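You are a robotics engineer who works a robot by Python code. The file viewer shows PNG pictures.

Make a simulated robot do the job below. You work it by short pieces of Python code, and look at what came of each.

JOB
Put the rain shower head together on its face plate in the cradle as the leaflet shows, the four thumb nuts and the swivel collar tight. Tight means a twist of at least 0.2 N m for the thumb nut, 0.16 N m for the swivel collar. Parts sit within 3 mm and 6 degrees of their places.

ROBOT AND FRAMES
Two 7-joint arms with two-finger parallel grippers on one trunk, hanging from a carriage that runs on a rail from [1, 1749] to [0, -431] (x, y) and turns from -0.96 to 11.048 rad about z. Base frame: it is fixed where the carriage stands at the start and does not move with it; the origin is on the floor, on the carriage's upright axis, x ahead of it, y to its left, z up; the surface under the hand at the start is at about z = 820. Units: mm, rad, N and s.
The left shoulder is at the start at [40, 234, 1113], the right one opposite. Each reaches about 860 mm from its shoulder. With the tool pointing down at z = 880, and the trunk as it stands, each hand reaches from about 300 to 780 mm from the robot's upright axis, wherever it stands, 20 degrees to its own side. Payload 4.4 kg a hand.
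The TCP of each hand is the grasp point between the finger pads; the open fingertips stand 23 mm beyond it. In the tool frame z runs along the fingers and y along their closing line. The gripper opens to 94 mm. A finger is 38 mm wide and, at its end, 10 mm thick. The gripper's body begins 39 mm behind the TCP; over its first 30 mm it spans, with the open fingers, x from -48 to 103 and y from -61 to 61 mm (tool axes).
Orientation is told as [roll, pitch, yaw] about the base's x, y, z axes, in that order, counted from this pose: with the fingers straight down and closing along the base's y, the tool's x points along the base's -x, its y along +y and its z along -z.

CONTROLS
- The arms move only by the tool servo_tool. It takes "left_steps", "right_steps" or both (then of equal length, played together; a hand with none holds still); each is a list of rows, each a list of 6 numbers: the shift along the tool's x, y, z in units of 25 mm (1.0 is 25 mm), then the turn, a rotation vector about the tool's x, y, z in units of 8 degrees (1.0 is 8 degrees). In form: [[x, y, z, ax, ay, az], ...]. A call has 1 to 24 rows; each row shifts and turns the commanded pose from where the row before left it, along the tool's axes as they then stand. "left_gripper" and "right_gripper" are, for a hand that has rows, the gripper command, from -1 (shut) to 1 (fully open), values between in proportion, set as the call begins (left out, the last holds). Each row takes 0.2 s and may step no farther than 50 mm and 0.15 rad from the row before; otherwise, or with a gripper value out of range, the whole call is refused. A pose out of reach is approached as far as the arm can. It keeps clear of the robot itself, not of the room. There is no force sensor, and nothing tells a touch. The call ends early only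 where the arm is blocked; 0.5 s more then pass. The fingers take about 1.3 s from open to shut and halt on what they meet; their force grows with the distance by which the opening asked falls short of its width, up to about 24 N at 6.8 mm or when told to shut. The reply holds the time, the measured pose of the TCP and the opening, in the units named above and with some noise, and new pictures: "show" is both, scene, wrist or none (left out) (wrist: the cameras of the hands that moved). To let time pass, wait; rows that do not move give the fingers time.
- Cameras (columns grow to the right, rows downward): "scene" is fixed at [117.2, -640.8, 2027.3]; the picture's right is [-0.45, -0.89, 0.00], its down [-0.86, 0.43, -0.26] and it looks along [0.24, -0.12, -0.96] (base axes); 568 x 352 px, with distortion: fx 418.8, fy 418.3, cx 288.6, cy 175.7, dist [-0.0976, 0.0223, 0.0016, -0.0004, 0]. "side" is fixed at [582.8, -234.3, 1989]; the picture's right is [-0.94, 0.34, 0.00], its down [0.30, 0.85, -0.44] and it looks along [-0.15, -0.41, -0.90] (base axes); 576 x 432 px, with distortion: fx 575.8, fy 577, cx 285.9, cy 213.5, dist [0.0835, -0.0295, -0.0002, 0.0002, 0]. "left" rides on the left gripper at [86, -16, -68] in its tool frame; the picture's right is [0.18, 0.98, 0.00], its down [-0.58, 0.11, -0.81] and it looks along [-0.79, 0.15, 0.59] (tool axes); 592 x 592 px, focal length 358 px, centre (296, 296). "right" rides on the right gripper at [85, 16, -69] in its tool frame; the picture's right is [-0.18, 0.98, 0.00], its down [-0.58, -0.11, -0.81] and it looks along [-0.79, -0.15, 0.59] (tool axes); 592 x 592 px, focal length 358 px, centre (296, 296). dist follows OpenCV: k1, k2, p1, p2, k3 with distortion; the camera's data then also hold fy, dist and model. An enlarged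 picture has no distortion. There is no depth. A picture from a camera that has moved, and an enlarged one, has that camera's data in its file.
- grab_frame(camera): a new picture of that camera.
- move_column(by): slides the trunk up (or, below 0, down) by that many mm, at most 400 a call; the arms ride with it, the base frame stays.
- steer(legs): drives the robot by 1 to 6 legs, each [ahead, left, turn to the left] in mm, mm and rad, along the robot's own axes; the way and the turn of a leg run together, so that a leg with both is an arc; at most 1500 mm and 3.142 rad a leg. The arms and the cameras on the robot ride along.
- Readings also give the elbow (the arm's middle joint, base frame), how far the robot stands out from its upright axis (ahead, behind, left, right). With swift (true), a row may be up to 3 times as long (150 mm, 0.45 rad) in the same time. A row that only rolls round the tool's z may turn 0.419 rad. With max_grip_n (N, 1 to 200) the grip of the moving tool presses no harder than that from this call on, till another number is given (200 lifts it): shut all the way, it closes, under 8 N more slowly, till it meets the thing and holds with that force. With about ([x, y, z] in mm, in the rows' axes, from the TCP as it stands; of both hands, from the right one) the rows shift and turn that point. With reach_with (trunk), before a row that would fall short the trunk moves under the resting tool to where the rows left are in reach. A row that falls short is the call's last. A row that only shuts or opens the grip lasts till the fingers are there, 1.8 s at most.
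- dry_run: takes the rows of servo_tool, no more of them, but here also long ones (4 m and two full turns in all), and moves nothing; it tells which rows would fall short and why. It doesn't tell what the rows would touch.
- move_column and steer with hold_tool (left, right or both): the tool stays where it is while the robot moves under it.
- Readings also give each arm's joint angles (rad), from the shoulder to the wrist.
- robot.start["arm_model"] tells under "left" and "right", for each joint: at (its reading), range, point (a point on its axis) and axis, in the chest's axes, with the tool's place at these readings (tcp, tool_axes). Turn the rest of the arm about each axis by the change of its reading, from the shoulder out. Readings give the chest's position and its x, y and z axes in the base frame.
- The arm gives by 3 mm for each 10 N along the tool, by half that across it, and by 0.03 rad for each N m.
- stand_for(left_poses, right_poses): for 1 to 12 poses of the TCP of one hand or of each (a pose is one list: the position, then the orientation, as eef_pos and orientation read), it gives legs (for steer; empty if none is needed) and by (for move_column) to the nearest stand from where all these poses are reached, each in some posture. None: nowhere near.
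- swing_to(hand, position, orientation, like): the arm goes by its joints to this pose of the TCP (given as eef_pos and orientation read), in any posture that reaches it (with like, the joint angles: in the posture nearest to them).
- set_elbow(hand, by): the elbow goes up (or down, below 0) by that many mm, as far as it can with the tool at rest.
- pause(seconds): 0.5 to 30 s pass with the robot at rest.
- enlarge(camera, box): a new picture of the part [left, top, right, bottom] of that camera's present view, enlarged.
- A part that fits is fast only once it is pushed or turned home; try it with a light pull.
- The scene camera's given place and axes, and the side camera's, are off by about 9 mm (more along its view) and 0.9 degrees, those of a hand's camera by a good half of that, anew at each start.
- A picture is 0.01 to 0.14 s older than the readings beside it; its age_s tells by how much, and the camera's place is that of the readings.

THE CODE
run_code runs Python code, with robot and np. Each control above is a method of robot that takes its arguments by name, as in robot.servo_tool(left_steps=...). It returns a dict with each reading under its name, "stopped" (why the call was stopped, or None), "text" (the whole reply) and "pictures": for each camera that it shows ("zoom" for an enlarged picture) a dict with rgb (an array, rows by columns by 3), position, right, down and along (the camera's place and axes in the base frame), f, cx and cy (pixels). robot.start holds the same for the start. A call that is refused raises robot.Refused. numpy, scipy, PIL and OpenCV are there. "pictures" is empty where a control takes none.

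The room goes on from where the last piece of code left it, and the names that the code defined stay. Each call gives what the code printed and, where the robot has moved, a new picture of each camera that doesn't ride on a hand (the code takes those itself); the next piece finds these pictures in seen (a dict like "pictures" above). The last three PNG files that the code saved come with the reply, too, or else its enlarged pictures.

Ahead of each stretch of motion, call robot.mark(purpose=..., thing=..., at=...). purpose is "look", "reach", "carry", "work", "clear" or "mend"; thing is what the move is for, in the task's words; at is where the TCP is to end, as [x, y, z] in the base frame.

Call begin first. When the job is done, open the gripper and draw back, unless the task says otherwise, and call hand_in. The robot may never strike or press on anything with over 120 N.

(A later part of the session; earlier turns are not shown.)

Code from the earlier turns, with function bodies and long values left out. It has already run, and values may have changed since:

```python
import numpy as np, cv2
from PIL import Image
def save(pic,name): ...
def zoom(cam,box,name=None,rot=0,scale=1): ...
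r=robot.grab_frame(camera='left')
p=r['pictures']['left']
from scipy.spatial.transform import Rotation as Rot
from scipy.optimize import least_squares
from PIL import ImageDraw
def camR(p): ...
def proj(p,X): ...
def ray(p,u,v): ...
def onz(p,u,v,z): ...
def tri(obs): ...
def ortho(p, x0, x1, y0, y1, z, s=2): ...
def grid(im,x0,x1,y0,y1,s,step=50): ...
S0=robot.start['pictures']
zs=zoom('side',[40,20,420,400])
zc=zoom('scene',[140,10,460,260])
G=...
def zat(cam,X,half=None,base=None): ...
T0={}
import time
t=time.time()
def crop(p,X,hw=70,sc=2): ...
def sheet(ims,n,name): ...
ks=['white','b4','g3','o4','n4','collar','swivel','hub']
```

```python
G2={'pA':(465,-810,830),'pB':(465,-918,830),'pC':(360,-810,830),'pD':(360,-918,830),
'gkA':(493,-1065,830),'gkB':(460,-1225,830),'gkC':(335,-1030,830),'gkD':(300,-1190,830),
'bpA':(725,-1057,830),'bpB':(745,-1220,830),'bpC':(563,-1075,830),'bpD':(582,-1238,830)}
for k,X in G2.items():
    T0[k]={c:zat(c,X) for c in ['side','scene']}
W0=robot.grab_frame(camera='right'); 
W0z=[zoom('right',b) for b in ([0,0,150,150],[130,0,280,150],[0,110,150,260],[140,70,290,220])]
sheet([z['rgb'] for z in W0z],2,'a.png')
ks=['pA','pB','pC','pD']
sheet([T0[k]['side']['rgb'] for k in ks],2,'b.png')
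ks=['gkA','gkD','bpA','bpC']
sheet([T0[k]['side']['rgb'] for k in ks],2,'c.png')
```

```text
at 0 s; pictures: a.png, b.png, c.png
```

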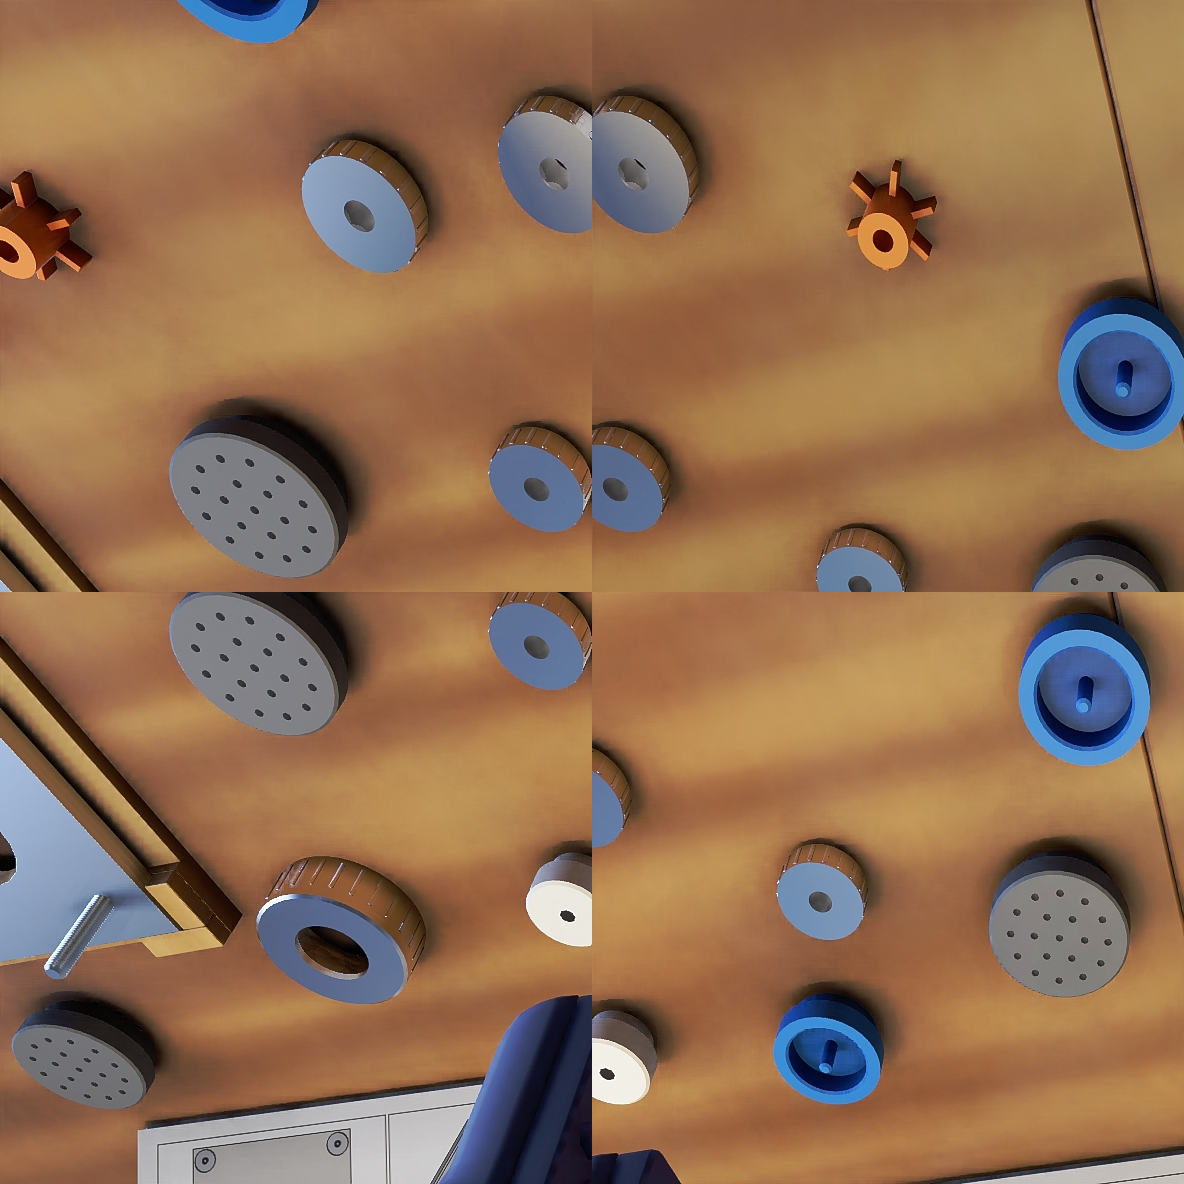

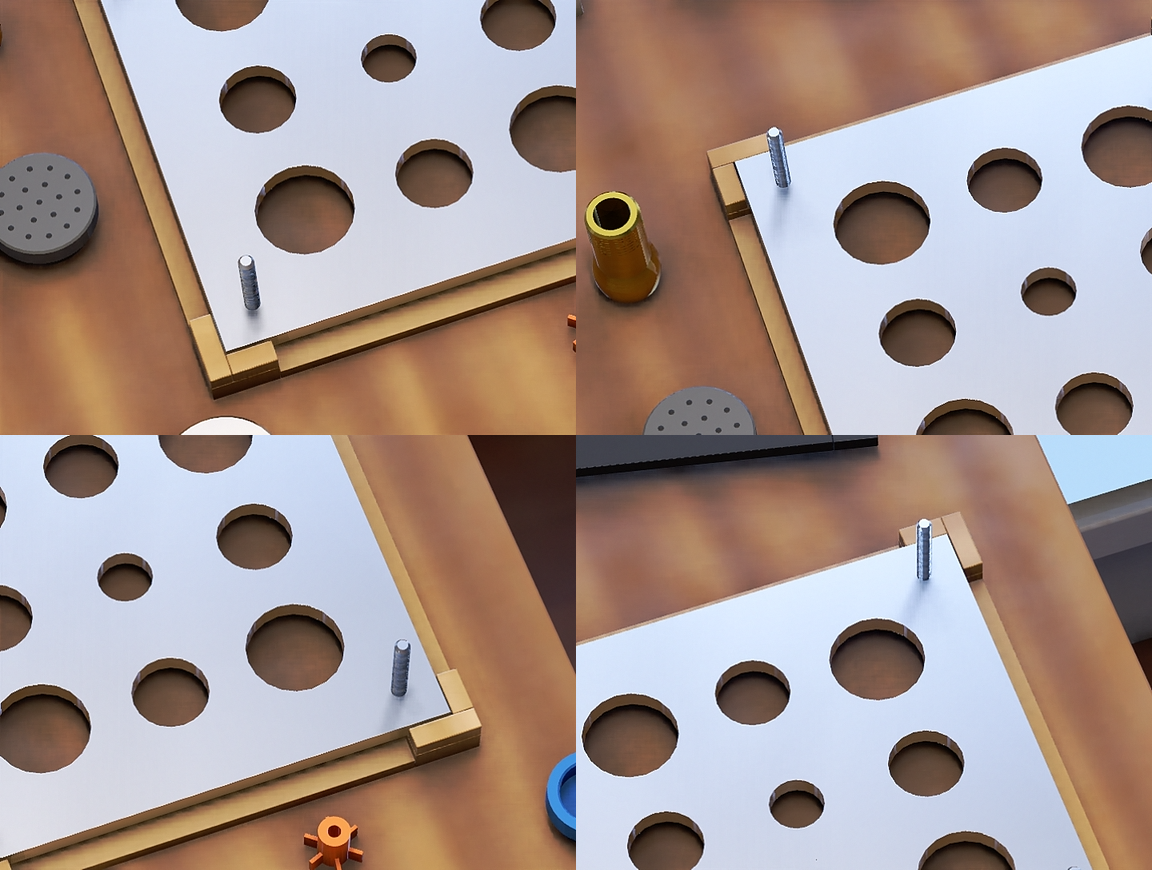

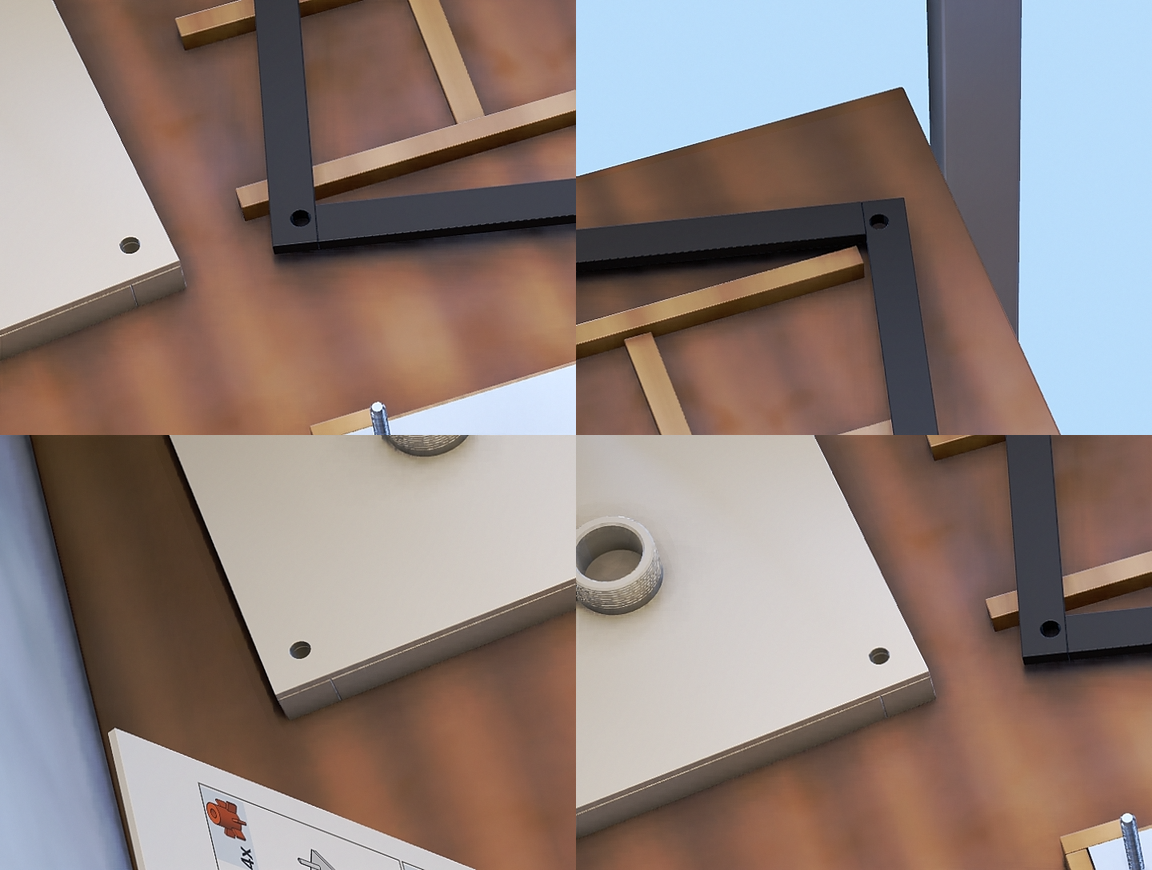

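```python
print(W0.keys()); print(W0['text'])
for z in W0z: print(z['position'],z['along'],z['right'],z['f'],z['cx'],z['cy'])
for i in range(4):
    r=robot.grab_frame(camera='right'); p=r['pictures']['right']; print(r.get('right_eef_pos'),r.get('right_orientation'),p['position'],p['along'])
print(robot.stand_for(right_poses=[[640,-1125,880,0,0,0]]))
print(robot.stand_for(right_poses=[[640,-1125,880,0,0,0],[412,-860,860,0,0,0]]))
print(robot.stand_for(right_poses=[[314,-442,845,0,0,0],[530,-560,845,0,0,0],[277,-718,845,0,0,0],[412,-860,860,0,0,0],[560,-930,860,0,0,0]]))
```

```text
dict_keys(['stopped', 'text', 'taken', 'pictures'])
taken
[ 271.  -373.2 1219.3] [ 0.794  -0.1476 -0.5897] [1.829e-01 9.832e-01 1.000e-04] 1410.7 1168.2 1168.2
[ 271.  -373.2 1219.3] [ 0.794  -0.1476 -0.5897] [1.829e-01 9.832e-01 1.000e-04] 1410.7 655.1 1168.2
[ 271.  -373.2 1219.3] [ 0.794  -0.1476 -0.5897] [1.829e-01 9.832e-01 1.000e-04] 1410.7 1168.2 734.1
[ 271.  -373.2 1219.3] [ 0.794  -0.1476 -0.5897] [1.829e-01 9.832e-01 1.000e-04] 1410.7 615.7 891.9
None None [ 271.  -373.2 1219.3] [ 0.794  -0.1476 -0.5897]
None None [ 271.  -373.2 1219.3] [ 0.794  -0.1476 -0.5897]
None None [ 271.  -373.2 1219.3] [ 0.794  -0.1476 -0.5897]
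None None [ 271.  -373.2 1219.3] [ 0.794  -0.1476 -0.5897]
{'stopped': None, 'text': 'legs: None\nby: None', 'legs': None, 'by': None, 'pictures': {}}
{'stopped': None, 'text': 'legs: None\nby: None', 'legs': None, 'by': None, 'pictures': {}}
{'stopped': None, 'text': 'legs: [[-0.2, -375.6, 0.0]]\nby: 0.0', 'legs': [[-0.2, -375.6, 0.0]], 'by': 0.0, 'pictures': {}}
at 0 s; pictures: scene, side
```

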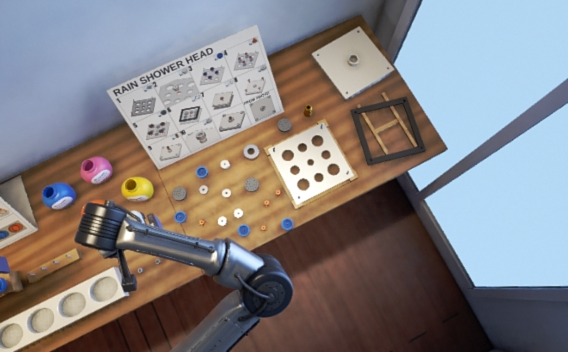

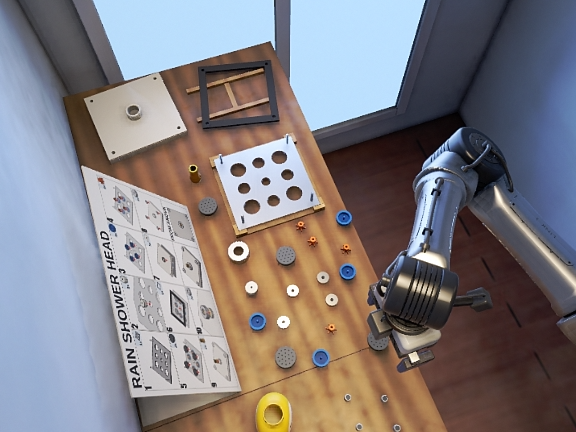

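```python
from scipy.ndimage import map_coordinates, gaussian_filter, gaussian_filter1d
def rays_cam(p,uv):
    uv=np.asarray(uv,float); x=(uv[:,0]-p['cx'])/p['f']; y=(uv[:,1]-p['cy'])/p.get('fy',p['f'])
    if 'dist' in p:
        q=cv2.undistortPoints(np.stack([x,y],1)[:,None],np.eye(3),np.array(p['dist']))[:,0]; x,y=q[:,0],q[:,1]
    return np.stack([x,y,np.ones_like(x)],1)
def back(p,uv,z):
    d=rays_cam(p,uv)@camR(p).T; return p['position']+d*((z-p['position'][2])/d[:,2])[:,None]
def gradmap(p,C,r,w,n=72,step=0.05,sig=0.15):
    a=np.arange(n)*2*np.pi/n; rr=np.arange(max(r-w,0.1),r+w,step)
    P=np.stack([C[0]+np.cos(a)[:,None]*rr,C[1]+np.sin(a)[:,None]*rr,np.full((n,len(rr)),C[2])],-1)
    uv=proj(p,P); H,W=p['rgb'].shape[:2]
    ok=((uv[...,0]>2)&(uv[...,0]<W-2)&(uv[...,1]>2)&(uv[...,1]<H-2)).all(1)
    im=cv2.remap(p['rgb'].astype(np.float32),(uv[...,0]-.5).astype(np.float32),(uv[...,1]-.5).astype(np.float32),cv2.INTER_LINEAR)
    g=gaussian_filter1d(im,sig/step,axis=1,order=1)/step
    return a,rr,np.linalg.norm(g,axis=2),ok,uv
def findcirc(p,C,r,search=8,rtol=0.6,res=None):
    # coarse: Hough-like correlation in the rectified plane
    s=res or min(8,max(3,20/r)); h=r+search+rtol+2
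    o=ortho(p,C[0]-h,C[0]+h,C[1]-h,C[1]+h,C[2],s).astype(np.float32)
    o=cv2.GaussianBlur(o,(0,0),1.0)
    gx=cv2.Sobel(o,cv2.CV_32F,1,0); gy=cv2.Sobel(o,cv2.CV_32F,0,1)
    n=o.shape[0]; best=None; m=int(search*s); cc=np.arange(-m,m+1)
    for rr in np.arange(r-rtol,r+rtol+1e-6,max(rtol/3,0.1)):
        sc=np.zeros((2*m+1,2*m+1),np.float32)
        for a in np.arange(48)*2*np.pi/48:
            du,dv=np.cos(a),np.sin(a)
            U,V=np.meshgrid(h*s-.5+cc+du*rr*s,h*s-.5+cc+dv*rr*s); U=U.astype(np.float32);V=V.astype(np.float32)
            g=cv2.remap(gx,U,V,1)*du+cv2.remap(gy,U,V,1)*dv
            sc+=np.sqrt(np.linalg.norm(g,axis=2))
        i,j=np.unravel_index(sc.argmax(),sc.shape)
        if best is None or sc[i,j]>best[0]: best=(sc[i,j],C[0]-cc[i]/s,C[1]-cc[j]/s,rr)
    return np.array([best[1],best[2],C[2]]),best[3]
def refine(p,C,r,w=0.6,n=72,arc=None):
    C=np.array(C,float)
    mmpx=np.linalg.norm(C-p['position'])/p['f']
    for it in range(3):
        a,rr,g,ok,uv=gradmap(p,C,r,max(w,2*mmpx),n,sig=max(0.08,0.6*mmpx))
        j=g.argmax(1); ok=ok&(j>0)&(j<len(rr)-1)&(g.max(1)>12)
        if arc is not None: ok&=arc(a)
        if ok.sum()<12: return None
        pts=np.stack([C[0]+np.cos(a)*rr[j],C[1]+np.sin(a)*rr[j]],1)[ok]
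        f=lambda q: np.linalg.norm(pts-q[:2],axis=1)-q[2]
        q=least_squares(f,[C[0],C[1],r],loss='cauchy',f_scale=max(0.06,0.35*mmpx)).x
        C[:2]=q[:2]; r=q[2]
    e=f(q); inl=np.abs(e)<max(0.15,0.7*mmpx)
    px=uv[np.arange(n),j][ok][inl]
    return dict(C=C,r=r,px=px,frac=inl.sum()/n,rms=e[inl].std(),mmpx=mmpx)
def circ(p,C,r,search=8,rtol=0.6,**k):
    if search>0: C,r=findcirc(p,np.array(C,float),r,search,rtol)
    return refine(p,C,r,**k)
def circpts(C,r,n=90):
    a=np.arange(n)*2*np.pi/n; return np.stack([C[0]+r*np.cos(a),C[1]+r*np.sin(a),np.full(n,C[2])],1)
def showfit(p,C,r,pts=None,size=240,marg=1.5,extra=()):
    uv=proj(p,circpts(C,r)); c=proj(p,C); hw=max(np.abs(uv-c).max()*marg,12); sc=size/2/hw
    M=np.array([[sc,0,size/2-.5-(c[0]-.5)*sc],[0,sc,size/2-.5-(c[1]-.5)*sc]],float)
    im=cv2.warpAffine(p['rgb'],M,(size,size),flags=cv2.INTER_CUBIC)
    def put(uv,col):
        for u,v in (uv-c)*sc+size/2-.5:
            if 0<=u<size-1 and 0<=v<size-1: im[int(round(v)),int(round(u))]=col
    put(uv,(0,255,0))
    for C2,r2 in extra: put(proj(p,circpts(C2,r2)),(255,0,255))
    if pts is not None: put(pts,(255,0,0))
    return im
RG={'white':13,'b':17.3,'g':21,'o':6,'n':13,'collar':11.5,'swivel':7,'hub':13}
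F={}; ims=[]
for k,X in G.items():
    if k=='plateC': continue
    r0=RG.get(k,RG.get(k[0]))
    for c in ['side','scene']:
        if k=='g4': continue
        X2=np.array(X,float)
        if k=='swivel': X2=np.array([557,-955,825.]) if c=='side' else np.array([581,-943,825.])
        if k=='hub': X2=np.array([647,-1157,825.]) if c=='side' else np.array([670,-1154,825.])
        f=circ(T0[k][c],X2,r0,search=10,rtol=1.0); F[k,c]=f
        print(k,c,f and (f['C'].round(1),round(f['r'],2),round(f['frac'],2)))
        ims.append(showfit(T0[k][c],f['C'],f['r'],size=160))
sheet(ims,8,'a.png')
```

```text
white side (array([ 518., -631.,  830.]), np.float64(13.27), np.float64(1.0))
white scene (array([ 527. , -632.5,  830. ]), np.float64(13.21), np.float64(1.0))
b1 side (array([ 528.9, -558.4,  830. ]), np.float64(17.28), np.float64(1.0))
b1 scene (array([ 536.3, -561. ,  830. ]), np.float64(17.23), np.float64(1.0))
b2 side (array([ 432.9, -446.1,  830. ]), np.float64(17.25), np.float64(1.0))
b2 scene (array([ 439.8, -450. ,  830. ]), np.float64(17.19), np.float64(1.0))
b3 side (array([ 313.1, -595.9,  830. ]), np.float64(17.28), np.float64(1.0))
b3 scene (array([ 322.1, -599.5,  830. ]), np.float64(17.21), np.float64(1.0))
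b4 side (array([ 272.4, -716.9,  830. ]), np.float64(17.28), np.float64(1.0))
b4 scene (array([ 282.5, -719.8,  830. ]), np.float64(17.25), np.float64(0.99))
g1 side (array([ 498.7, -471.8,  828. ]), np.float64(20.84), np.float64(0.81))
g1 scene (array([ 505.8, -474.5,  828. ]), np.float64(20.75), np.float64(0.99))
g2 side (array([ 425.1, -675.9,  828. ]), np.float64(21.38), np.float64(0.99))
g2 scene (array([ 434.3, -678.1,  828. ]), np.float64(20.84), np.float64(0.89))
g3 side (array([ 550.7, -848.3,  828. ]), np.float64(21.41), np.float64(0.94))
g3 scene (array([ 561.1, -849.1,  828. ]), np.float64(21.02), np.float64(0.99))
o1 side (array([ 390.6, -495.1,  832. ]), np.float64(6.09), np.float64(1.0))
o1 scene (array([ 396.7, -500.4,  832. ]), np.float64(6.09), np.float64(0.97))
o2 side (array([ 294.9, -648.5,  832. ]), np.float64(6.08), np.float64(0.99))
o2 scene (array([ 302.7, -653.1,  832. ]), np.float64(6.11), np.float64(1.0))
o3 side (array([ 356.9, -689.6,  832. ]), np.float64(6.1), np.float64(0.97))
o3 scene (array([ 364.8, -693.6,  832. ]), np.float64(6.12), np.float64(0.99))
o4 side (array([ 369.3, -733.2,  832. ]), np.float64(6.11), np.float64(0.93))
o4 scene (array([ 377.5, -736.8,  832. ]), np.float64(6.11), np.float64(1.0))
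n1 side (array([ 478.8, -539.8,  826. ]), np.float64(12.75), np.float64(1.0))
n1 scene (array([ 485.1, -543.9,  826. ]), np.float64(12.67), np.float64(1.0))
n2 side (array([ 437.9, -596.3,  826. ]), np.float64(12.73), np.float64(1.0))
n2 scene (array([ 444.9, -600.2,  826. ]), np.float64(12.7), np.float64(1.0))
n3 side (array([ 367.7, -550.4,  826. ]), np.float64(12.68), np.float64(1.0))
n3 scene (array([ 374.8, -555. ,  826. ]), np.float64(12.71), np.float64(1.0))
n4 side (array([ 367.2, -602.2,  826. ]), np.float64(12.68), np.float64(1.0))
n4 scene (array([ 374.5, -606.5,  826. ]), np.float64(12.75), np.float64(1.0))
collar side (array([ 519.1, -717. ,  835. ]), np.float64(11.25), np.float64(1.0))
collar scene (array([ 526.5, -720. ,  835. ]), np.float64(11.14), np.float64(1.0))
swivel side (array([ 555.4, -955. ,  825. ]), np.float64(7.27), np.float64(1.0))
swivel scene (array([ 580.7, -942.5,  825. ]), np.float64(7.19), np.float64(1.0))
hub side (array([  647.6, -1162. ,   825. ]), np.float64(13.96), np.float64(1.0))
hub scene (array([  669.2, -1154.6,   825. ]), np.float64(13.99), np.float64(1.0))
at 0 s; pictures: a.png
```

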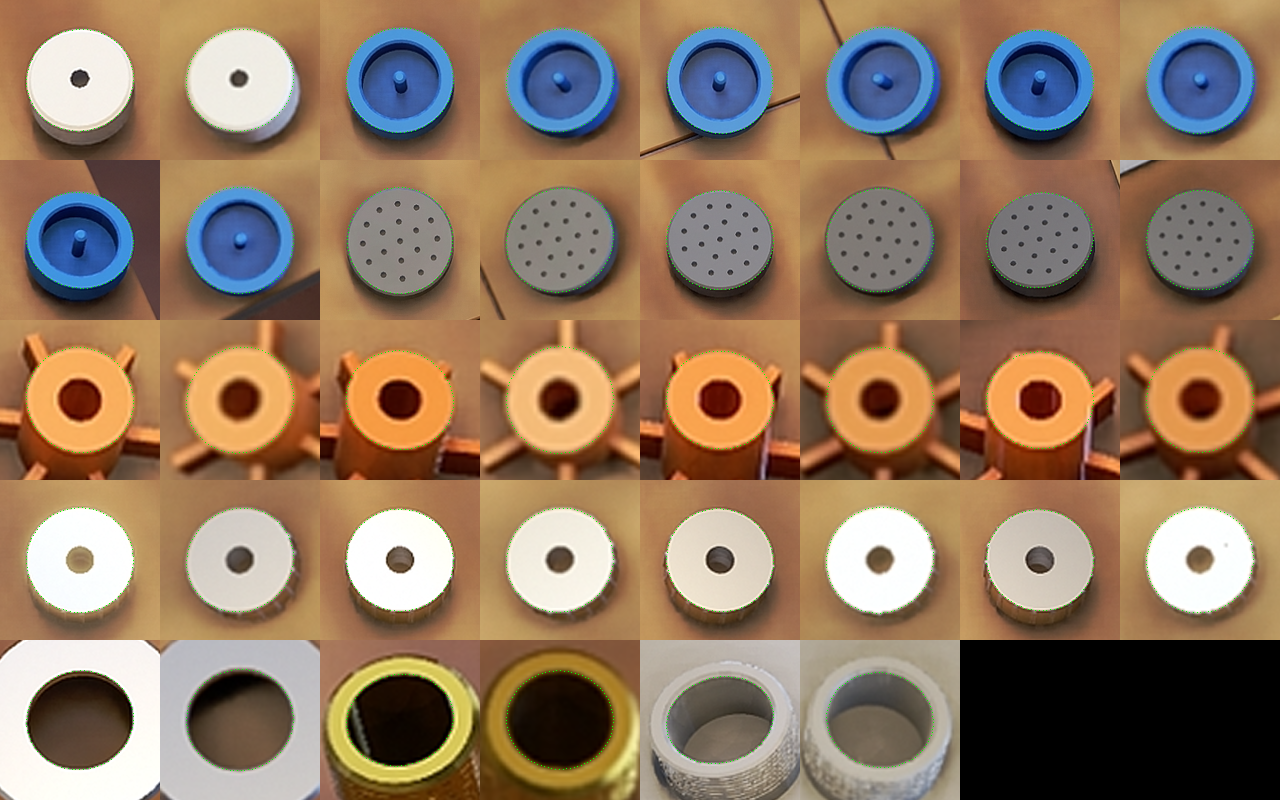

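```python
OBS=[]
def addobs(name,cam,fid,p,f,sig=None):
    v=f['C']-p['position']; dist=np.linalg.norm(v)
    OBS[:]=[o for o in OBS if not(o['name']==name and o['cam']==cam and o['fid']==fid)]
    OBS.append(dict(name=name,cam=cam,fid=fid,pos=np.array(p['position']),R=camR(p),d=camR(p).T@v/dist,rho=f['r']/dist,dist=dist,sig=sig or max(0.06,0.3*f['mmpx'])))
ims=[]
for (k,c),f in list(F.items()):
    p=T0[k][c]
    if k=='white': f=circ(p,f['C'],2.2,search=1.5,rtol=.3)
    if k[0]=='g': f=circ(p,f['C'],1.1,search=1.5,rtol=.2,w=0.4)
    if k=='white' or k[0]=='g': print(k,c,f['C'].round(2),f['r'],f['frac']); ims.append(showfit(p,f['C'],f['r'],size=160))
    addobs(k,c,0,p,f)
def besttile(c,X,r):
    best=None
    for k,t in T0.items():
        p=t[c]; uv=proj(p,circpts(X,r,12)); H,W=p['rgb'].shape[:2]
        m=min(uv[:,0].min(),uv[:,1].min(),W-uv[:,0].max(),H-uv[:,1].max())
        if best is None or m>best[0]: best=(m,p)
    return best[1]
PH={}
for i in (-1,0,1):
    for j in (-1,0,1):
        nm='H%d%d'%(i+1,j+1); n=abs(i)+abs(j); rr=[10.4,14.4,18.3][n]; pitch=[0,53,51][n]
        for c,c0 in (('side',(407,-864.5)),('scene',(418.5,-865))):
            X=np.array([c0[0]+i*pitch,c0[1]+j*pitch,825.]); p=besttile(c,X,rr)
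            f=circ(p,X,rr,search=4,rtol=.8); addobs(nm,c,0,p,f); print(nm,c,f['C'].round(1),round(f['r'],2),round(f['frac'],2)); ims.append(showfit(p,f['C'],f['r'],size=160))
pts={'side':{'gkA':(489,-1065),'gkB':(453,-1225),'gkC':(330,-1030),'gkD':(294,-1189),'bpA':(719,-1058),'bpB':(737,-1221),'bpC':(557,-1076),'bpD':(574,-1238)},
'scene':{'gkA':(502,-1066),'gkB':(468,-1227),'gkC':(343,-1032),'gkD':(309,-1192),'bpA':(733,-1057),'bpB':(753,-1220),'bpC':(571,-1075),'bpD':(590,-1238)}}
for c in pts:
    for k,xy in pts[c].items():
        p=T0[k][c]; f=circ(p,[*xy,825],4.1,search=3,rtol=.5); addobs(k,c,0,p,f); print(k,c,f['C'].round(1),round(f['r'],2),round(f['frac'],2)); ims.append(showfit(p,f['C'],f['r'],size=160))
sheet(ims,8,'a.png')
```

```text
white side [ 517.98 -631.37  830.  ] 2.3228930908161636 1.0
white scene [ 527.37 -632.46  830.  ] 2.213269935116153 1.0
g1 side [ 498.83 -471.32  828.  ] 1.1403637605132042 1.0
g1 scene [ 506.39 -474.04  828.  ] 1.0859431215682869 1.0
g2 side [ 424.98 -676.16  828.  ] 1.1078677959439855 1.0
g2 scene [ 434.9  -677.79  828.  ] 1.0698530871093774 1.0
g3 side [ 550.69 -848.71  828.  ] 1.0908757139561356 1.0
g3 scene [ 561.78 -849.18  828.  ] 1.0207732945777326 1.0
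H00 side [ 355.4 -916.2  825. ] 18.72 1.0
H00 scene [ 367.9 -916.8  825. ] 18.62 1.0
H01 side [ 353.2 -865.   825. ] 14.68 1.0
H01 scene [ 365.4 -865.8  825. ] 14.57 1.0
H02 side [ 355.2 -814.   825. ] 18.73 1.0
H02 scene [ 366.8 -814.8  825. ] 18.61 1.0
H10 side [ 406.4 -918.1  825. ] 14.68 1.0
H10 scene [ 418.9 -918.4  825. ] 14.59 1.0
H11 side [ 406.3 -864.9  825. ] 10.64 1.0
H11 scene [ 418.3 -865.4  825. ] 10.55 1.0
H12 side [ 406.2 -811.8  825. ] 14.68 1.0
H12 scene [ 417.8 -812.5  825. ] 14.57 1.0
H20 side [ 457.5 -915.9  825. ] 18.73 1.0
H20 scene [ 469.7 -916.   825. ] 18.65 1.0
H21 side [ 459.3 -864.8  825. ] 14.67 1.0
H21 scene [ 471.1 -865.1  825. ] 14.58 1.0
H22 side [ 457.2 -813.7  825. ] 18.73 1.0
H22 scene [ 468.4 -814.2  825. ] 18.62 1.0
gkA side [  488.4 -1065.4   825. ] 4.07 0.97
gkB side [  452.9 -1224.9   825. ] 4.1 1.0
gkC side [  329.4 -1030.1   825. ] 4.1 1.0
gkD side [  293.7 -1189.5   825. ] 4.07 1.0
bpA side [  719.3 -1058.6   825. ] 4.05 1.0
bpB side [  736.7 -1221.5   825. ] 4.08 1.0
bpC side [  556.7 -1076.1   825. ] 4.02 1.0
bpD side [  574.  -1239.1   825. ] 4.0 1.0
gkA scene [  501.  -1066.3   825. ] 4.01 0.93
gkB scene [  467.2 -1226.3   825. ] 3.97 0.92
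gkC scene [  341.9 -1031.4   825. ] 3.96 0.97
gkD scene [  307.6 -1191.2   825. ] 3.95 0.82
bpA scene [  733.6 -1057.3   825. ] 3.98 1.0
bpB scene [  752.9 -1220.6   825. ] 4.05 1.0
bpC scene [  571.2 -1075.1   825. ] 3.97 1.0
bpD scene [  590.  -1238.6   825. ] 3.95 1.0
at 0 s; pictures: a.png
```

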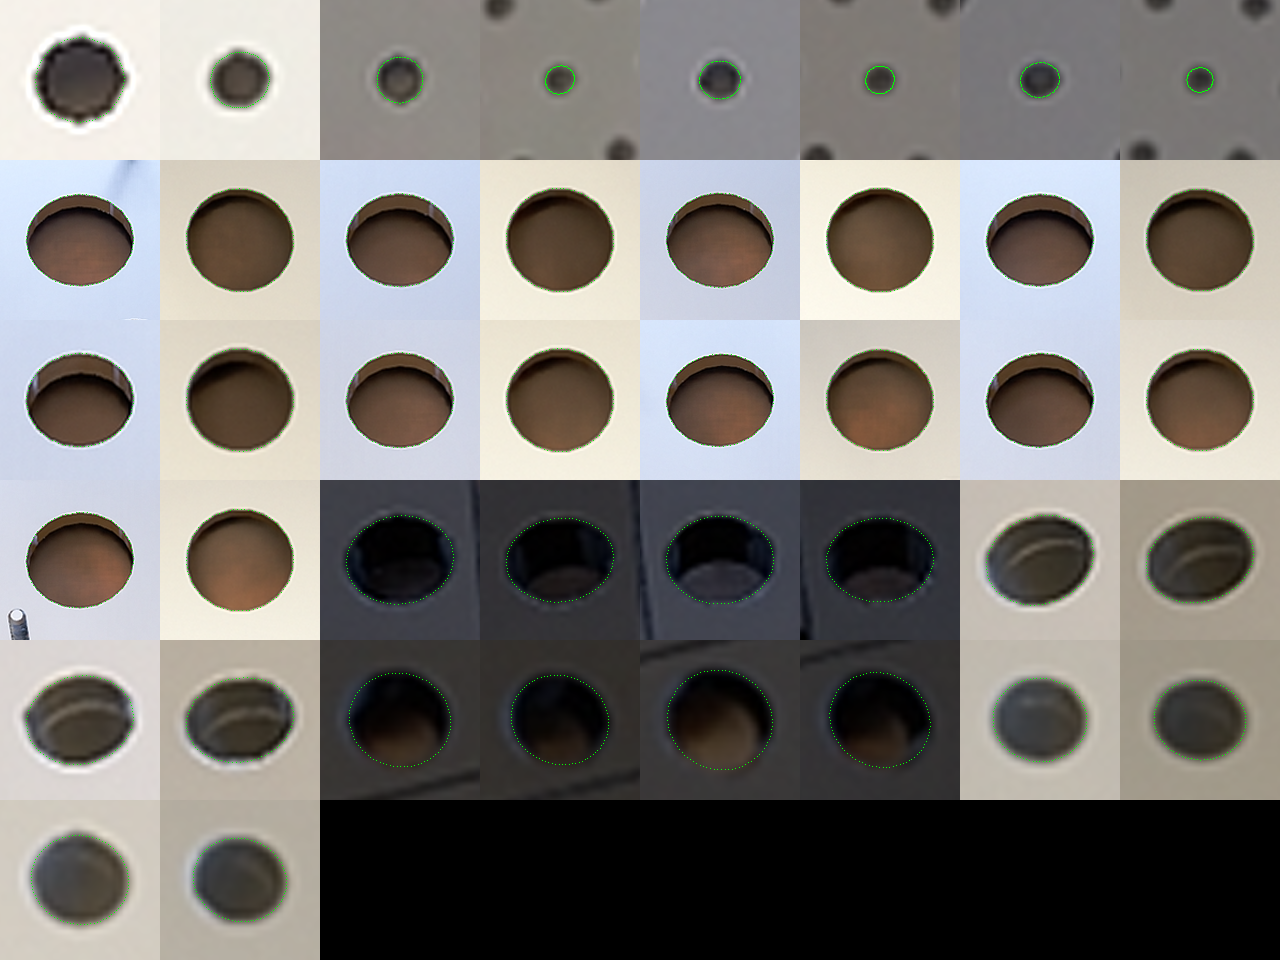

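```python
def cls(n):
    if n[0]=='H': return 'H%d'%(abs(int(n[1])-1)+abs(int(n[2])-1))
    if n[:2] in('gk','bp','st'): return n[:2]
    if len(n)==2 and n[1].isdigit(): return n[0]
    return n
def zcls(n):
    c=cls(n); return 'H' if c[0]=='H' else c
LM={}; RAD={}; CAL={c:np.zeros(6) for c in ('side','scene','right')}; FN={}
CAMPOS_T=np.array([85,16,-69.])
def corrpose(cam,pos,R,fid=None,cal=None,fn=None):
    d=(cal or CAL)[cam]
    pos=pos+R@d[:3]; R=R@Rot.from_rotvec(d[3:]).as_matrix()
    fn=FN if fn is None else fn
    if cam=='right' and fid in fn:
        e=fn[fid]; pos=pos+e[:3]; R=Rot.from_rotvec(e[3:]).as_matrix()@R
    return pos,R
def cor(p,cam,fid=None):
    pos,R=corrpose(cam,np.array(p['position']),camR(p),fid)
    q=dict(p); q.update(position=pos,right=R[:,0],down=R[:,1],along=R[:,2]); return q
EXTRA=[]   # further residual functions f(cal,lm)
SIGP=(0.3,0.001)
def BA(verbose=True):
    names=sorted({o['name'] for o in OBS}); zc=sorted({zcls(n) for n in names}); rc=sorted({cls(n) for n in names}); fids=sorted({o['fid'] for o in OBS if o['cam']=='right'})
    for n in names:
        if n not in LM:
            o=[o for o in OBS if o['name']==n][0]; LM[n]=o['pos']+o['R']@o['d']*o['dist']
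        if cls(n) not in RAD:
            o=[o for o in OBS if o['name']==n][0]; RAD[cls(n)]=o['rho']*o['dist']
    x0=np.concatenate([np.concatenate([CAL[c] for c in ('side','scene','right')]),np.concatenate([LM[n][:2] for n in names]),[np.mean([LM[n][2] for n in names if zcls(n)==c]) for c in zc],[RAD[c] for c in rc]]+[FN.get(f,np.zeros(6)) for f in fids])
    N=len(names); ni=np.array([names.index(o['name']) for o in OBS]); zi=np.array([zc.index(zcls(n)) for n in names]); ri=np.array([rc.index(cls(o['name'])) for o in OBS])
    ci=np.array([('side','scene','right').index(o['cam']) for o in OBS]); fi=np.array([fids.index(o['fid']) if o['cam']=='right' else len(fids) for o in OBS])
    P=np.array([o['pos'] for o in OBS]); R=np.array([o['R'] for o in OBS]); D=np.array([o['d'] for o in OBS]); rho=np.array([o['rho'] for o in OBS]); sg=np.array([o['sig'] for o in OBS])
    def unpack(x):
        cal=x[:18].reshape(3,6); xy=x[18:18+2*N].reshape(N,2); k=18+2*N; z=x[k:k+len(zc)]; k+=len(zc); r=x[k:k+len(rc)]; k+=len(rc); fn=x[k:].reshape(-1,6)
        return cal,np.c_[xy,z[zi]],r,fn
    def res(x,full=False):
        cal,X,r,fn=unpack(x); fn1=np.vstack([fn,np.zeros(6)])
        pos=P+np.einsum('nij,nj->ni',R,cal[ci,:3])+fn1[fi,:3]
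        RR=Rot.from_rotvec(fn1[:,3:]).as_matrix()[fi]@R@Rot.from_rotvec(cal[:,3:]).as_matrix()[ci]
        d=np.einsum('nij,nj->ni',RR,D); v=X[ni]-pos; e=np.cross(v,d); er=np.linalg.norm(v,axis=1)*rho-r[ri]
        if full: return e,er
        pr=np.r_[(cal[:2,:3]/[5,5,8]).ravel(),(cal[:2,3:]/0.009).ravel(),cal[2,:3]/[3,3,4],cal[2,3:]/0.005,(fn[:,:3]/SIGP[0]).ravel(),(fn[:,3:]/SIGP[1]).ravel()]
        ex=[np.atleast_1d(f(dict(zip(('side','scene','right'),cal)),dict(zip(names,X)))) for f in EXTRA]
        rob=lambda t: np.sign(t)*np.sqrt(2*4*(np.sqrt(1+t*t/4)-1)+1e-18)
        return np.concatenate([rob((e/sg[:,None]).ravel()),rob(er/np.maximum(sg,0.1)),pr]+ex)
    s=least_squares(res,x0,x_scale='jac')
    cal,X,r,fn=unpack(s.x)
    for c,v in zip(('side','scene','right'),cal): CAL[c]=v.copy()
    for n,v in zip(names,X): LM[n]=v.copy()
    for c,v in zip(rc,r): RAD[c]=v
    for f,v in zip(fids,fn): FN[f]=v.copy()
    cov=np.linalg.pinv(s.jac.T@s.jac); sd=np.sqrt(np.diag(cov)); e,er=res(s.x,True); en=np.linalg.norm(e,axis=1)
    if verbose:
        np.set_printoptions(suppress=True,precision=4,linewidth=160)
        for i,c in enumerate(CAL): print(c,CAL[c],'+-',sd[6*i:6*i+6],'rms',np.sqrt(np.mean(en[ci==i]**2)) if (ci==i).any() else None)
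        print('sd lm xy',sd[18:18+2*N].reshape(N,2).mean(0),'z',sd[18+2*N:18+2*N+len(zc)].mean())
        print('worst',[(OBS[i]['name'],OBS[i]['cam'],OBS[i]['fid'],round(en[i],2)) for i in np.argsort(-en/sg)[:5]])
    return s
s=BA()
def plm(ns=None):
    for n in ns or sorted(LM): print(n,LM[n].round(2),round(RAD.get(cls(n),0),2))
plm()
```

```text
side [ 2.1939  1.1699  3.2133 -0.0019 -0.0007 -0.0002] +- [4.2377 4.7051 5.8853 0.0013 0.0028 0.0051] rms 0.03239728141359955
scene [ 0.2312 -2.5957 -2.5467 -0.009  -0.0069  0.0069] +- [4.8739 4.0867 5.6817 0.0014 0.0025 0.0054] rms 0.05971761472314535
right [-0.  0. -0.  0. -0. -0.] +- [3.    3.    4.    0.005 0.005 0.005] rms None
sd lm xy [4.8818 6.534 ] z 14.29841853650067
worst [('b2', 'scene', 0, np.float64(0.1)), ('H02', 'scene', 0, np.float64(0.09)), ('hub', 'scene', 0, np.float64(0.1)), ('n4', 'scene', 0, np.float64(0.08)), ('g3', 'scene', 0, np.float64(0.09))]
H00 [ 359.3  -901.06  842.67] 18.36
H01 [ 357.13 -850.96  842.67] 14.38
H02 [ 358.96 -800.9   842.67] 18.36
H10 [ 409.36 -902.89  842.67] 14.38
H11 [ 409.2  -850.8   842.67] 10.42
H12 [ 409.05 -798.76  842.67] 14.38
H20 [ 459.39 -900.73  842.67] 18.36
H21 [ 461.19 -850.69  842.67] 14.38
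H22 [ 459.02 -800.61  842.67] 18.36
b1 [ 529.1  -551.1   844.36] 17.02
b2 [ 434.54 -440.59  844.36] 17.02
b3 [ 316.86 -588.14  844.36] 17.02
b4 [ 276.91 -707.07  844.36] 17.02
bpA [  716.08 -1039.31   844.59] 3.94
bpB [  733.14 -1198.66   844.59] 3.94
bpC [  556.84 -1056.32   844.59] 3.94
bpD [  573.88 -1215.77   844.59] 3.94
collar [ 519.32 -708.69  845.48] 11.09
g1 [ 499.59 -465.04  844.52] 1.08
g2 [ 427.25 -666.18  844.52] 1.08
g3 [ 550.79 -835.55  844.52] 1.08
gkA [  489.62 -1048.92   840.35] 3.97
gkB [  454.95 -1205.46   840.35] 3.97
gkC [  333.36 -1014.18   840.35] 3.97
gkD [  298.47 -1170.68   840.35] 3.97
hub [  644.91 -1127.5    860.71] 13.49
n1 [ 479.54 -533.61  837.31] 12.57
n2 [ 439.2  -589.35  837.31] 12.57
n3 [ 369.92 -544.11  837.31] 12.57
n4 [ 369.37 -595.22  837.31] 12.57
o1 [ 392.38 -489.82  842.46] 6.03
o2 [ 297.94 -641.21  842.46] 6.03
o3 [ 359.23 -681.72  842.46] 6.03
o4 [ 371.51 -724.71  842.46] 6.03
swivel [ 556.16 -919.43  874.54] 6.91
white [ 518.57 -621.89  847.4 ] 2.25
at 0 s; pictures: none, as the robot has not moved
```

```python
def meas(p,name,cam,fid,search=3,rtol=None,add=True,minfrac=0.5,ims=None,arc=None,quiet=False):
    q=cor(p,cam,fid); r=RAD[cls(name)]
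    f=circ(q,LM[name],r,search=search,rtol=rtol or max(0.15,0.03*r),w=min(0.6,0.4*r),arc=arc)
    if f is None: print(name,'no fit'); return None
    if not quiet: print(name,cam,fid,'d',(f['C']-LM[name])[:2].round(2),'dr',round(f['r']-r,2),'frac',round(f['frac'],2))
    if ims is not None: ims.append(showfit(q,f['C'],f['r'],size=160))
    if add and f['frac']>=minfrac:
        v=f['C']-q['position']; dist=np.linalg.norm(v)
        OBS[:]=[o for o in OBS if not(o['name']==name and o['cam']==cam and o['fid']==fid)]
        OBS.append(dict(name=name,cam=cam,fid=fid,pos=np.array(p['position']),R=camR(p),d=camR(q).T@v/dist,rho=f['r']/dist,dist=dist,sig=max(0.06,0.3*f['mmpx'])/f['frac']))
    return f
def inview(p,X,r):
    uv=proj(p,circpts(X,r,12)); H,W=p['rgb'].shape[:2]
    return min(uv[:,0].min(),uv[:,1].min(),W-uv[:,0].max(),H-uv[:,1].max())
ims=[]
for n in ['n1','n2','n3','n4','b1','b2','o1','collar','white']:
    p=max(W0z,key=lambda p:inview(p,LM[n],RAD[cls(n)]))
    meas(p,n,'right',0,search=16 if n!='white' else 12,rtol=0.8 if n!='white' else .3,ims=ims)
sheet(ims,5,'a.png')
```

```text
n1 right 0 d [0.37 6.  ] dr -0.24 frac 0.94
n2 right 0 d [0.96 6.96] dr -0.25 frac 0.93
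n3 right 0 d [1.93 6.36] dr -0.27 frac 0.65
n4 right 0 d [1.92 7.1 ] dr -0.25 frac 0.94
b1 right 0 d [-0.44  6.28] dr -0.24 frac 1.0
b2 right 0 d [1.09 4.71] dr -0.25 frac 1.0
o1 right 0 d [1.63 5.51] dr -0.1 frac 0.97
collar right 0 d [-0.54  8.93] dr -0.12 frac 1.0
white right 0 d [-0.5   7.45] dr -0.03 frac 1.0
at 0 s; pictures: a.png
```

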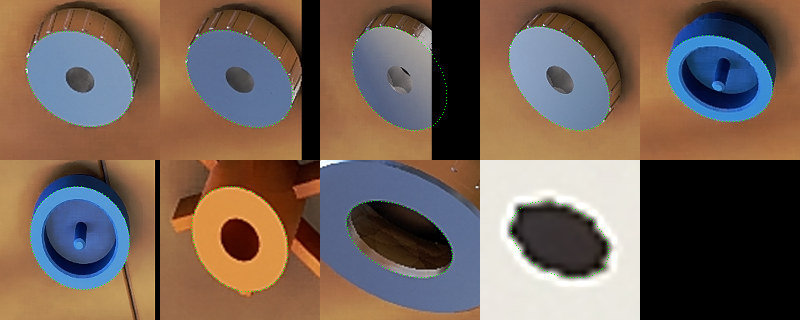

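```python
s=BA(); ims=[]
for n in ['g1','g2','g3']:
    p=max(W0z,key=lambda p:inview(p,LM[n],RAD[cls(n)])); meas(p,n,'right',0,search=2,ims=ims)
s=BA(); plm()
AM=robot.start['arm_model']
def fk(q,hand='right',chest=(np.zeros(3),np.eye(3)),allp=False):
    m=AM[hand]; R=np.eye(3); t=np.zeros(3); pts=[]; axs=[]
    for i in range(7):
        a=np.array(m['axis'][i]); a=a/np.linalg.norm(a); p=np.array(m['point'][i])
        pts.append(R@p+t); axs.append(R@a)
        Ri=Rot.from_rotvec(a*(q[i]-m['at'][i])).as_matrix(); ti=p-Ri@p
        t=R@ti+t; R=R@Ri
    P=R@np.array(m['tcp'])+t; Rt=R@np.array(m['tool_axes']).T
    c,Rc=chest
    if allp: return c+Rc@P,Rc@Rt,np.array([c+Rc@p for p in pts]),np.array([Rc@a for a in axs])
    return c+Rc@P,Rc@Rt
R0=np.diag([-1.,1,-1])
def ori2R(o): return Rot.from_euler('xyz',o).as_matrix()@R0
def R2ori(R): return Rot.from_matrix(R@R0).as_euler('xyz')
def chestat(y,h,z=1112.5): return (np.array([0,y,z]),Rot.from_euler('z',h).as_matrix())
def ik(P,R,q0,hand='right',chest=None,w=0.02):
    lo,hi=np.array(AM[hand]['range']).T
    def f(q):
        p,r=fk(q,hand,chest); return np.r_[p-P,200*Rot.from_matrix(r@R.T).as_rotvec(),w*(q-q0)]
    s=least_squares(f,np.clip(q0,lo+1e-3,hi-1e-3),bounds=(lo,hi)); return s.x,np.linalg.norm(s.fun[:3]),np.linalg.norm(s.fun[3:6])/200
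q0=np.array(robot.start['right_joint angles'])
for h in (0,0.2,0.4,0.6):
  for z in (1050,1112.5):
    q,e,er=ik(np.array([644,-1128,870.]),R0,q0,chest=chestat(-431,h,z)); print(h,z,q.round(2),round(e,1),round(er,3))
```

```text
side [ 0.2246  4.4827  2.1662 -0.0022 -0.0005  0.0003] +- [3.1937 2.6966 5.2454 0.0013 0.0021 0.0034] rms 0.033932555942001674
scene [-0.5296 -2.3107 -2.0004 -0.0089 -0.007   0.0075] +- [3.1931 2.9325 5.2315 0.0013 0.002  0.0036] rms 0.060889245601096445
right [-1.2935 -0.1204 -1.7829  0.0008 -0.0008 -0.0012] +- [2.4417 2.7765 3.0351 0.0019 0.0033 0.0028] rms 0.024615320336766645
sd lm xy [3.4492 3.913 ] z 4.970639286589844
worst [('hub', 'scene', 0, np.float64(0.1)), ('b2', 'scene', 0, np.float64(0.09)), ('H02', 'scene', 0, np.float64(0.09)), ('n4', 'scene', 0, np.float64(0.09)), ('o1', 'scene', 0, np.float64(0.08))]
g1 right 0 d [-0.05 -0.05] dr -0.0 frac 1.0
g2 right 0 d [-0.03  0.13] dr 0.03 frac 1.0
g3 right 0 d [-0.04  0.17] dr -0.02 frac 1.0
side [ 0.233   4.4537  2.2303 -0.0023 -0.0004  0.0003] +- [3.1858 2.6606 5.241  0.0013 0.002  0.0034] rms 0.034332251060701105
scene [-0.4555 -2.2998 -1.9651 -0.0089 -0.007   0.0075] +- [3.1777 2.9273 5.2294 0.0013 0.002  0.0036] rms 0.06116048415173879
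right [-1.2561 -0.1045 -1.7712  0.0011 -0.0009 -0.0014] +- [2.4305 2.7751 3.0262 0.0017 0.0032 0.0025] rms 0.023629704092012545
sd lm xy [3.4403 3.898 ] z 4.92177809727578
worst [('n4', 'scene', 0, np.float64(0.09)), ('hub', 'scene', 0, np.float64(0.1)), ('H02', 'scene', 0, np.float64(0.09)), ('o1', 'scene', 0, np.float64(0.09)), ('n4', 'side', 0, np.float64(0.06))]
H00 [ 360.83 -901.56  835.78] 18.46
H01 [ 358.68 -851.2   835.78] 14.46
H02 [ 360.55 -800.88  835.78] 18.46
H10 [ 411.16 -903.42  835.78] 14.46
H11 [ 411.03 -851.07  835.78] 10.47
H12 [ 410.9  -798.75  835.78] 14.46
H20 [ 461.45 -901.28  835.78] 18.46
H21 [ 463.29 -850.98  835.78] 14.46
H22 [ 461.13 -800.65  835.78] 18.46
b1 [ 531.73 -549.85  837.54] 17.11
b2 [ 436.73 -438.68  837.54] 17.11
b3 [ 318.34 -586.97  837.54] 17.11
b4 [ 278.11 -706.49  837.54] 17.11
bpA [  719.43 -1040.75   837.67] 3.96
bpB [  736.49 -1200.92   837.67] 3.96
bpC [  559.34 -1057.75   837.67] 3.96
bpD [  576.38 -1218.02   837.67] 3.96
collar [ 521.82 -708.26  838.65] 11.17
g1 [ 502.11 -463.34  837.65] 1.09
g2 [ 429.26 -665.49  837.65] 1.09
g3 [ 553.38 -835.82  837.65] 1.09
gkA [  491.77 -1050.28   833.4 ] 4.0
gkB [  456.83 -1207.59   833.4 ] 4.0
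gkC [  334.7  -1015.27   833.4 ] 4.0
gkD [  299.54 -1172.54   833.4 ] 4.0
hub [  647.83 -1129.36   853.87] 13.56
n1 [ 481.91 -532.25  830.48] 12.61
n2 [ 441.35 -588.24  830.48] 12.61
n3 [ 371.7  -542.72  830.48] 12.61
n4 [ 371.12 -594.13  830.48] 12.61
o1 [ 394.3  -488.16  835.6 ] 6.06
o2 [ 299.29 -640.31  835.6 ] 6.06
o3 [ 360.88 -681.07  835.6 ] 6.06
o4 [ 373.21 -724.29  835.6 ] 6.06
swivel [ 558.73 -920.15  867.82] 6.95
white [ 521.1  -621.03  840.54] 2.26
0 1050 [ 1.51  0.73 -1.28  0.18  1.3  -1.43 -0.56] 35.4 0.141
0 1112.5 [ 1.4   0.73 -1.31  0.18  1.39 -1.33 -0.56] 38.3 0.15
0.2 1050 [ 1.48  0.98 -1.22  0.18  1.29 -1.5  -0.61] 18.5 0.074
0.2 1112.5 [ 1.33  0.97 -1.14  0.18  1.31 -1.4  -0.61] 21.2 0.084
0.4 1050 [ 1.5   1.25 -1.54  0.18  1.6  -1.51 -0.67] 8.2 0.033
0.4 1112.5 [ 1.3   1.23 -1.61  0.18  1.84 -1.39 -0.67] 10.8 0.043
0.6 1050 [ 1.26  1.51 -1.36  0.18  1.66 -1.52 -0.74] 5.2 0.021
0.6 1112.5 [ 0.9   1.48 -1.62  0.18  2.27 -1.36 -0.76] 7.9 0.032
at 0 s; pictures: none, as the robot has not moved
```

```python
Fz=[zoom('right',[30,190,230,390]),zoom('right',[400,150,592,350])]
sheet([z['rgb'] for z in Fz],2,'a.png')
# camera in the tool frame
st=robot.start; Pt=np.array(st['right_eef_pos']); Rt=ori2R(st['right_orientation']); p=W0['pictures']['right']
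print(Rt.T@(p['position']-Pt)); print(Rt.T@camR(p))
def totool(p,Pt,Rt):
    q=dict(p); R=Rt.T@camR(p); q.update(position=Rt.T@(p['position']-Pt),right=R[:,0],down=R[:,1],along=R[:,2]); return q
def planeview(p,O,eu,ev,u0,u1,v0,v1,s=8):
    U,V=np.meshgrid(u0+(np.arange(int((u1-u0)*s))+.5)/s,v0+(np.arange(int((v1-v0)*s))+.5)/s)
    P=np.array(O,float)+U[...,None]*np.array(eu,float)+V[...,None]*np.array(ev,float)
    uv=proj(p,P).astype(np.float32); im=Image.fromarray(cv2.remap(p['rgb'],uv[...,0]-.5,uv[...,1]-.5,cv2.INTER_CUBIC)); d=ImageDraw.Draw(im)
    for u in range(int(np.ceil(u0/5))*5,int(u1)+1,5):
        d.text(((u-u0)*s-5,2),str(u),fill=(255,255,0))
        for v in range(int(np.ceil(v0/5))*5,int(v1)+1,5):
            a,b=(u-u0)*s,(v-v0)*s; d.line([(a-2,b),(a+2,b)],fill=(255,0,0)); d.line([(a,b-2),(a,b+2)],fill=(255,0,0))
    for v in range(int(np.ceil(v0/5))*5,int(v1)+1,5): d.text((2,(v-v0)*s-5),str(v),fill=(255,255,0))
    return np.array(im)
def bright(p,g=0.55):
    q=dict(p); q['rgb']=(255*(p['rgb']/255.)**g).astype(np.uint8); return q
ims=[planeview(totool(bright(z),Pt,Rt),[0,y,0],[1,0,0],[0,0,1],-35,35,-35,35) for z,y in zip(Fz,(-47,47))]
sheet(ims,2,'b.png')
```

```text
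[ 86.1994  15.8348 -68.918 ]
[[-0.1849 -0.5805 -0.7931]
 [ 0.9828 -0.1107 -0.148 ]
 [-0.0019 -0.8068  0.5908]]
at 0 s; pictures: a.png, b.png
```

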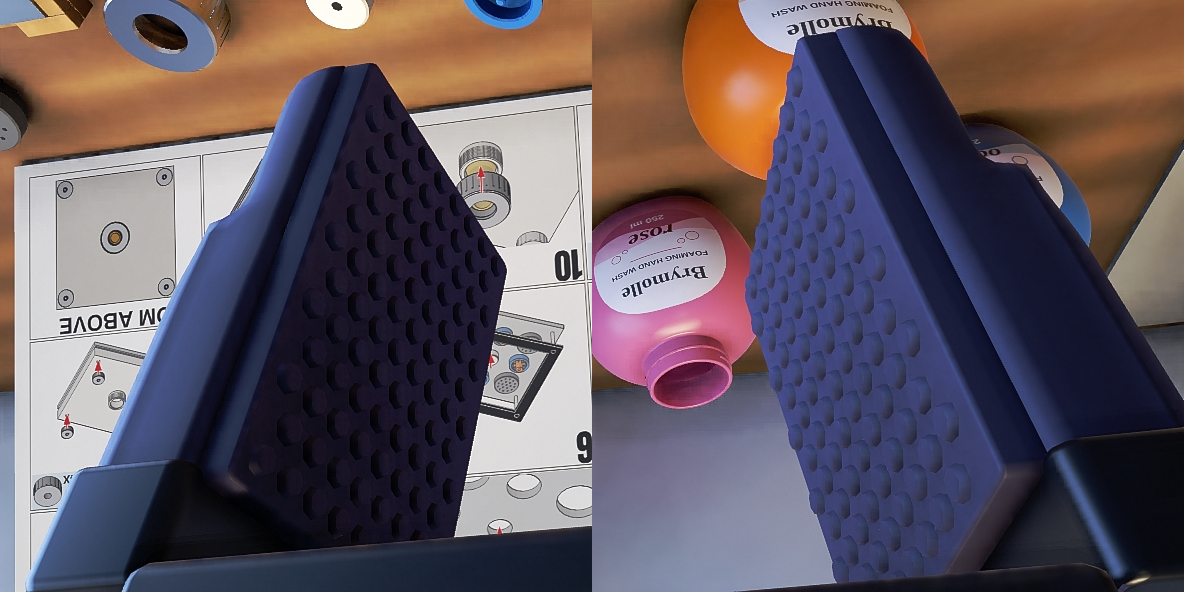

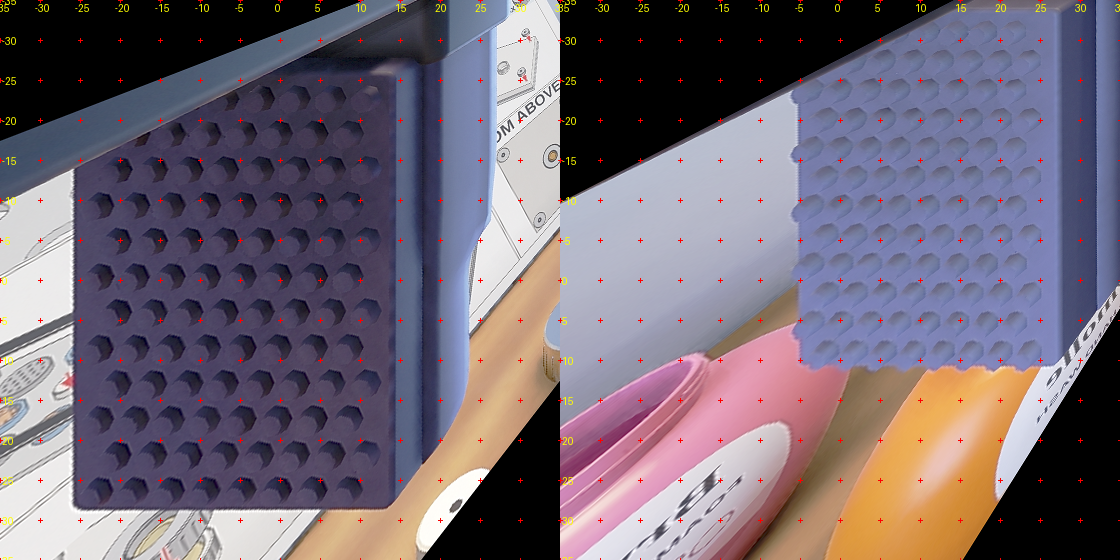

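```python
def mosaic(cam,x0,x1,y0,y1,z,s):
    out=np.zeros((int((x1-x0)*s),int((y1-y0)*s),3),np.uint8)
    for k,t in T0.items():
        p=cor(t[cam],cam); q=dict(p); q['rgb']=np.full(p['rgb'].shape,255,np.uint8); q['rgb'][:4]=0;q['rgb'][-4:]=0;q['rgb'][:,:4]=0;q['rgb'][:,-4:]=0
        m=ortho(q,x0,x1,y0,y1,z,s)[...,0]>250; out[m]=ortho(p,x0,x1,y0,y1,z,s)[m]
    return out
grid(mosaic('scene',270,520,-1240,-990,833.4,4),270,520,-1240,-990,4,10).save('a.png')
grid(mosaic('side',295,525,-970,-735,835.8,4),295,525,-970,-735,4,10).save('b.png')
cs,cc=cor(S0['side'],'side'),cor(S0['scene'],'scene')
print('leaflet top left',tri([(cs,135,397),(cc,106,78)]))
print('leaflet top right',tri([(cs,82,166),(cc,257,25.5)]))
print('leaflet bottom left',tri([(cs,242,390.5),(cc,159,170)]))
print('table corner',tri([(cs,270.5,41),(cc,447,148.5)]))
```

```text
leaflet top left (array([ 755.9621, -441.9584, 1112.5133]), [np.float64(16.641931656872377), np.float64(16.64193165687232)])
leaflet top right (array([ 748.8056, -859.0657, 1081.0164]), [np.float64(0.6601834241346652), np.float64(0.660183424134422)])
leaflet bottom left (array([ 601.9401, -434.7432,  822.5932]), [np.float64(0.07914014442228373), np.float64(0.07914014442235691)])
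table corner (array([  263.0534, -1247.6699,   823.638 ]), [np.float64(0.09656450632327375), np.float64(0.09656450632334646)])
at 0 s; pictures: a.png, b.png
```

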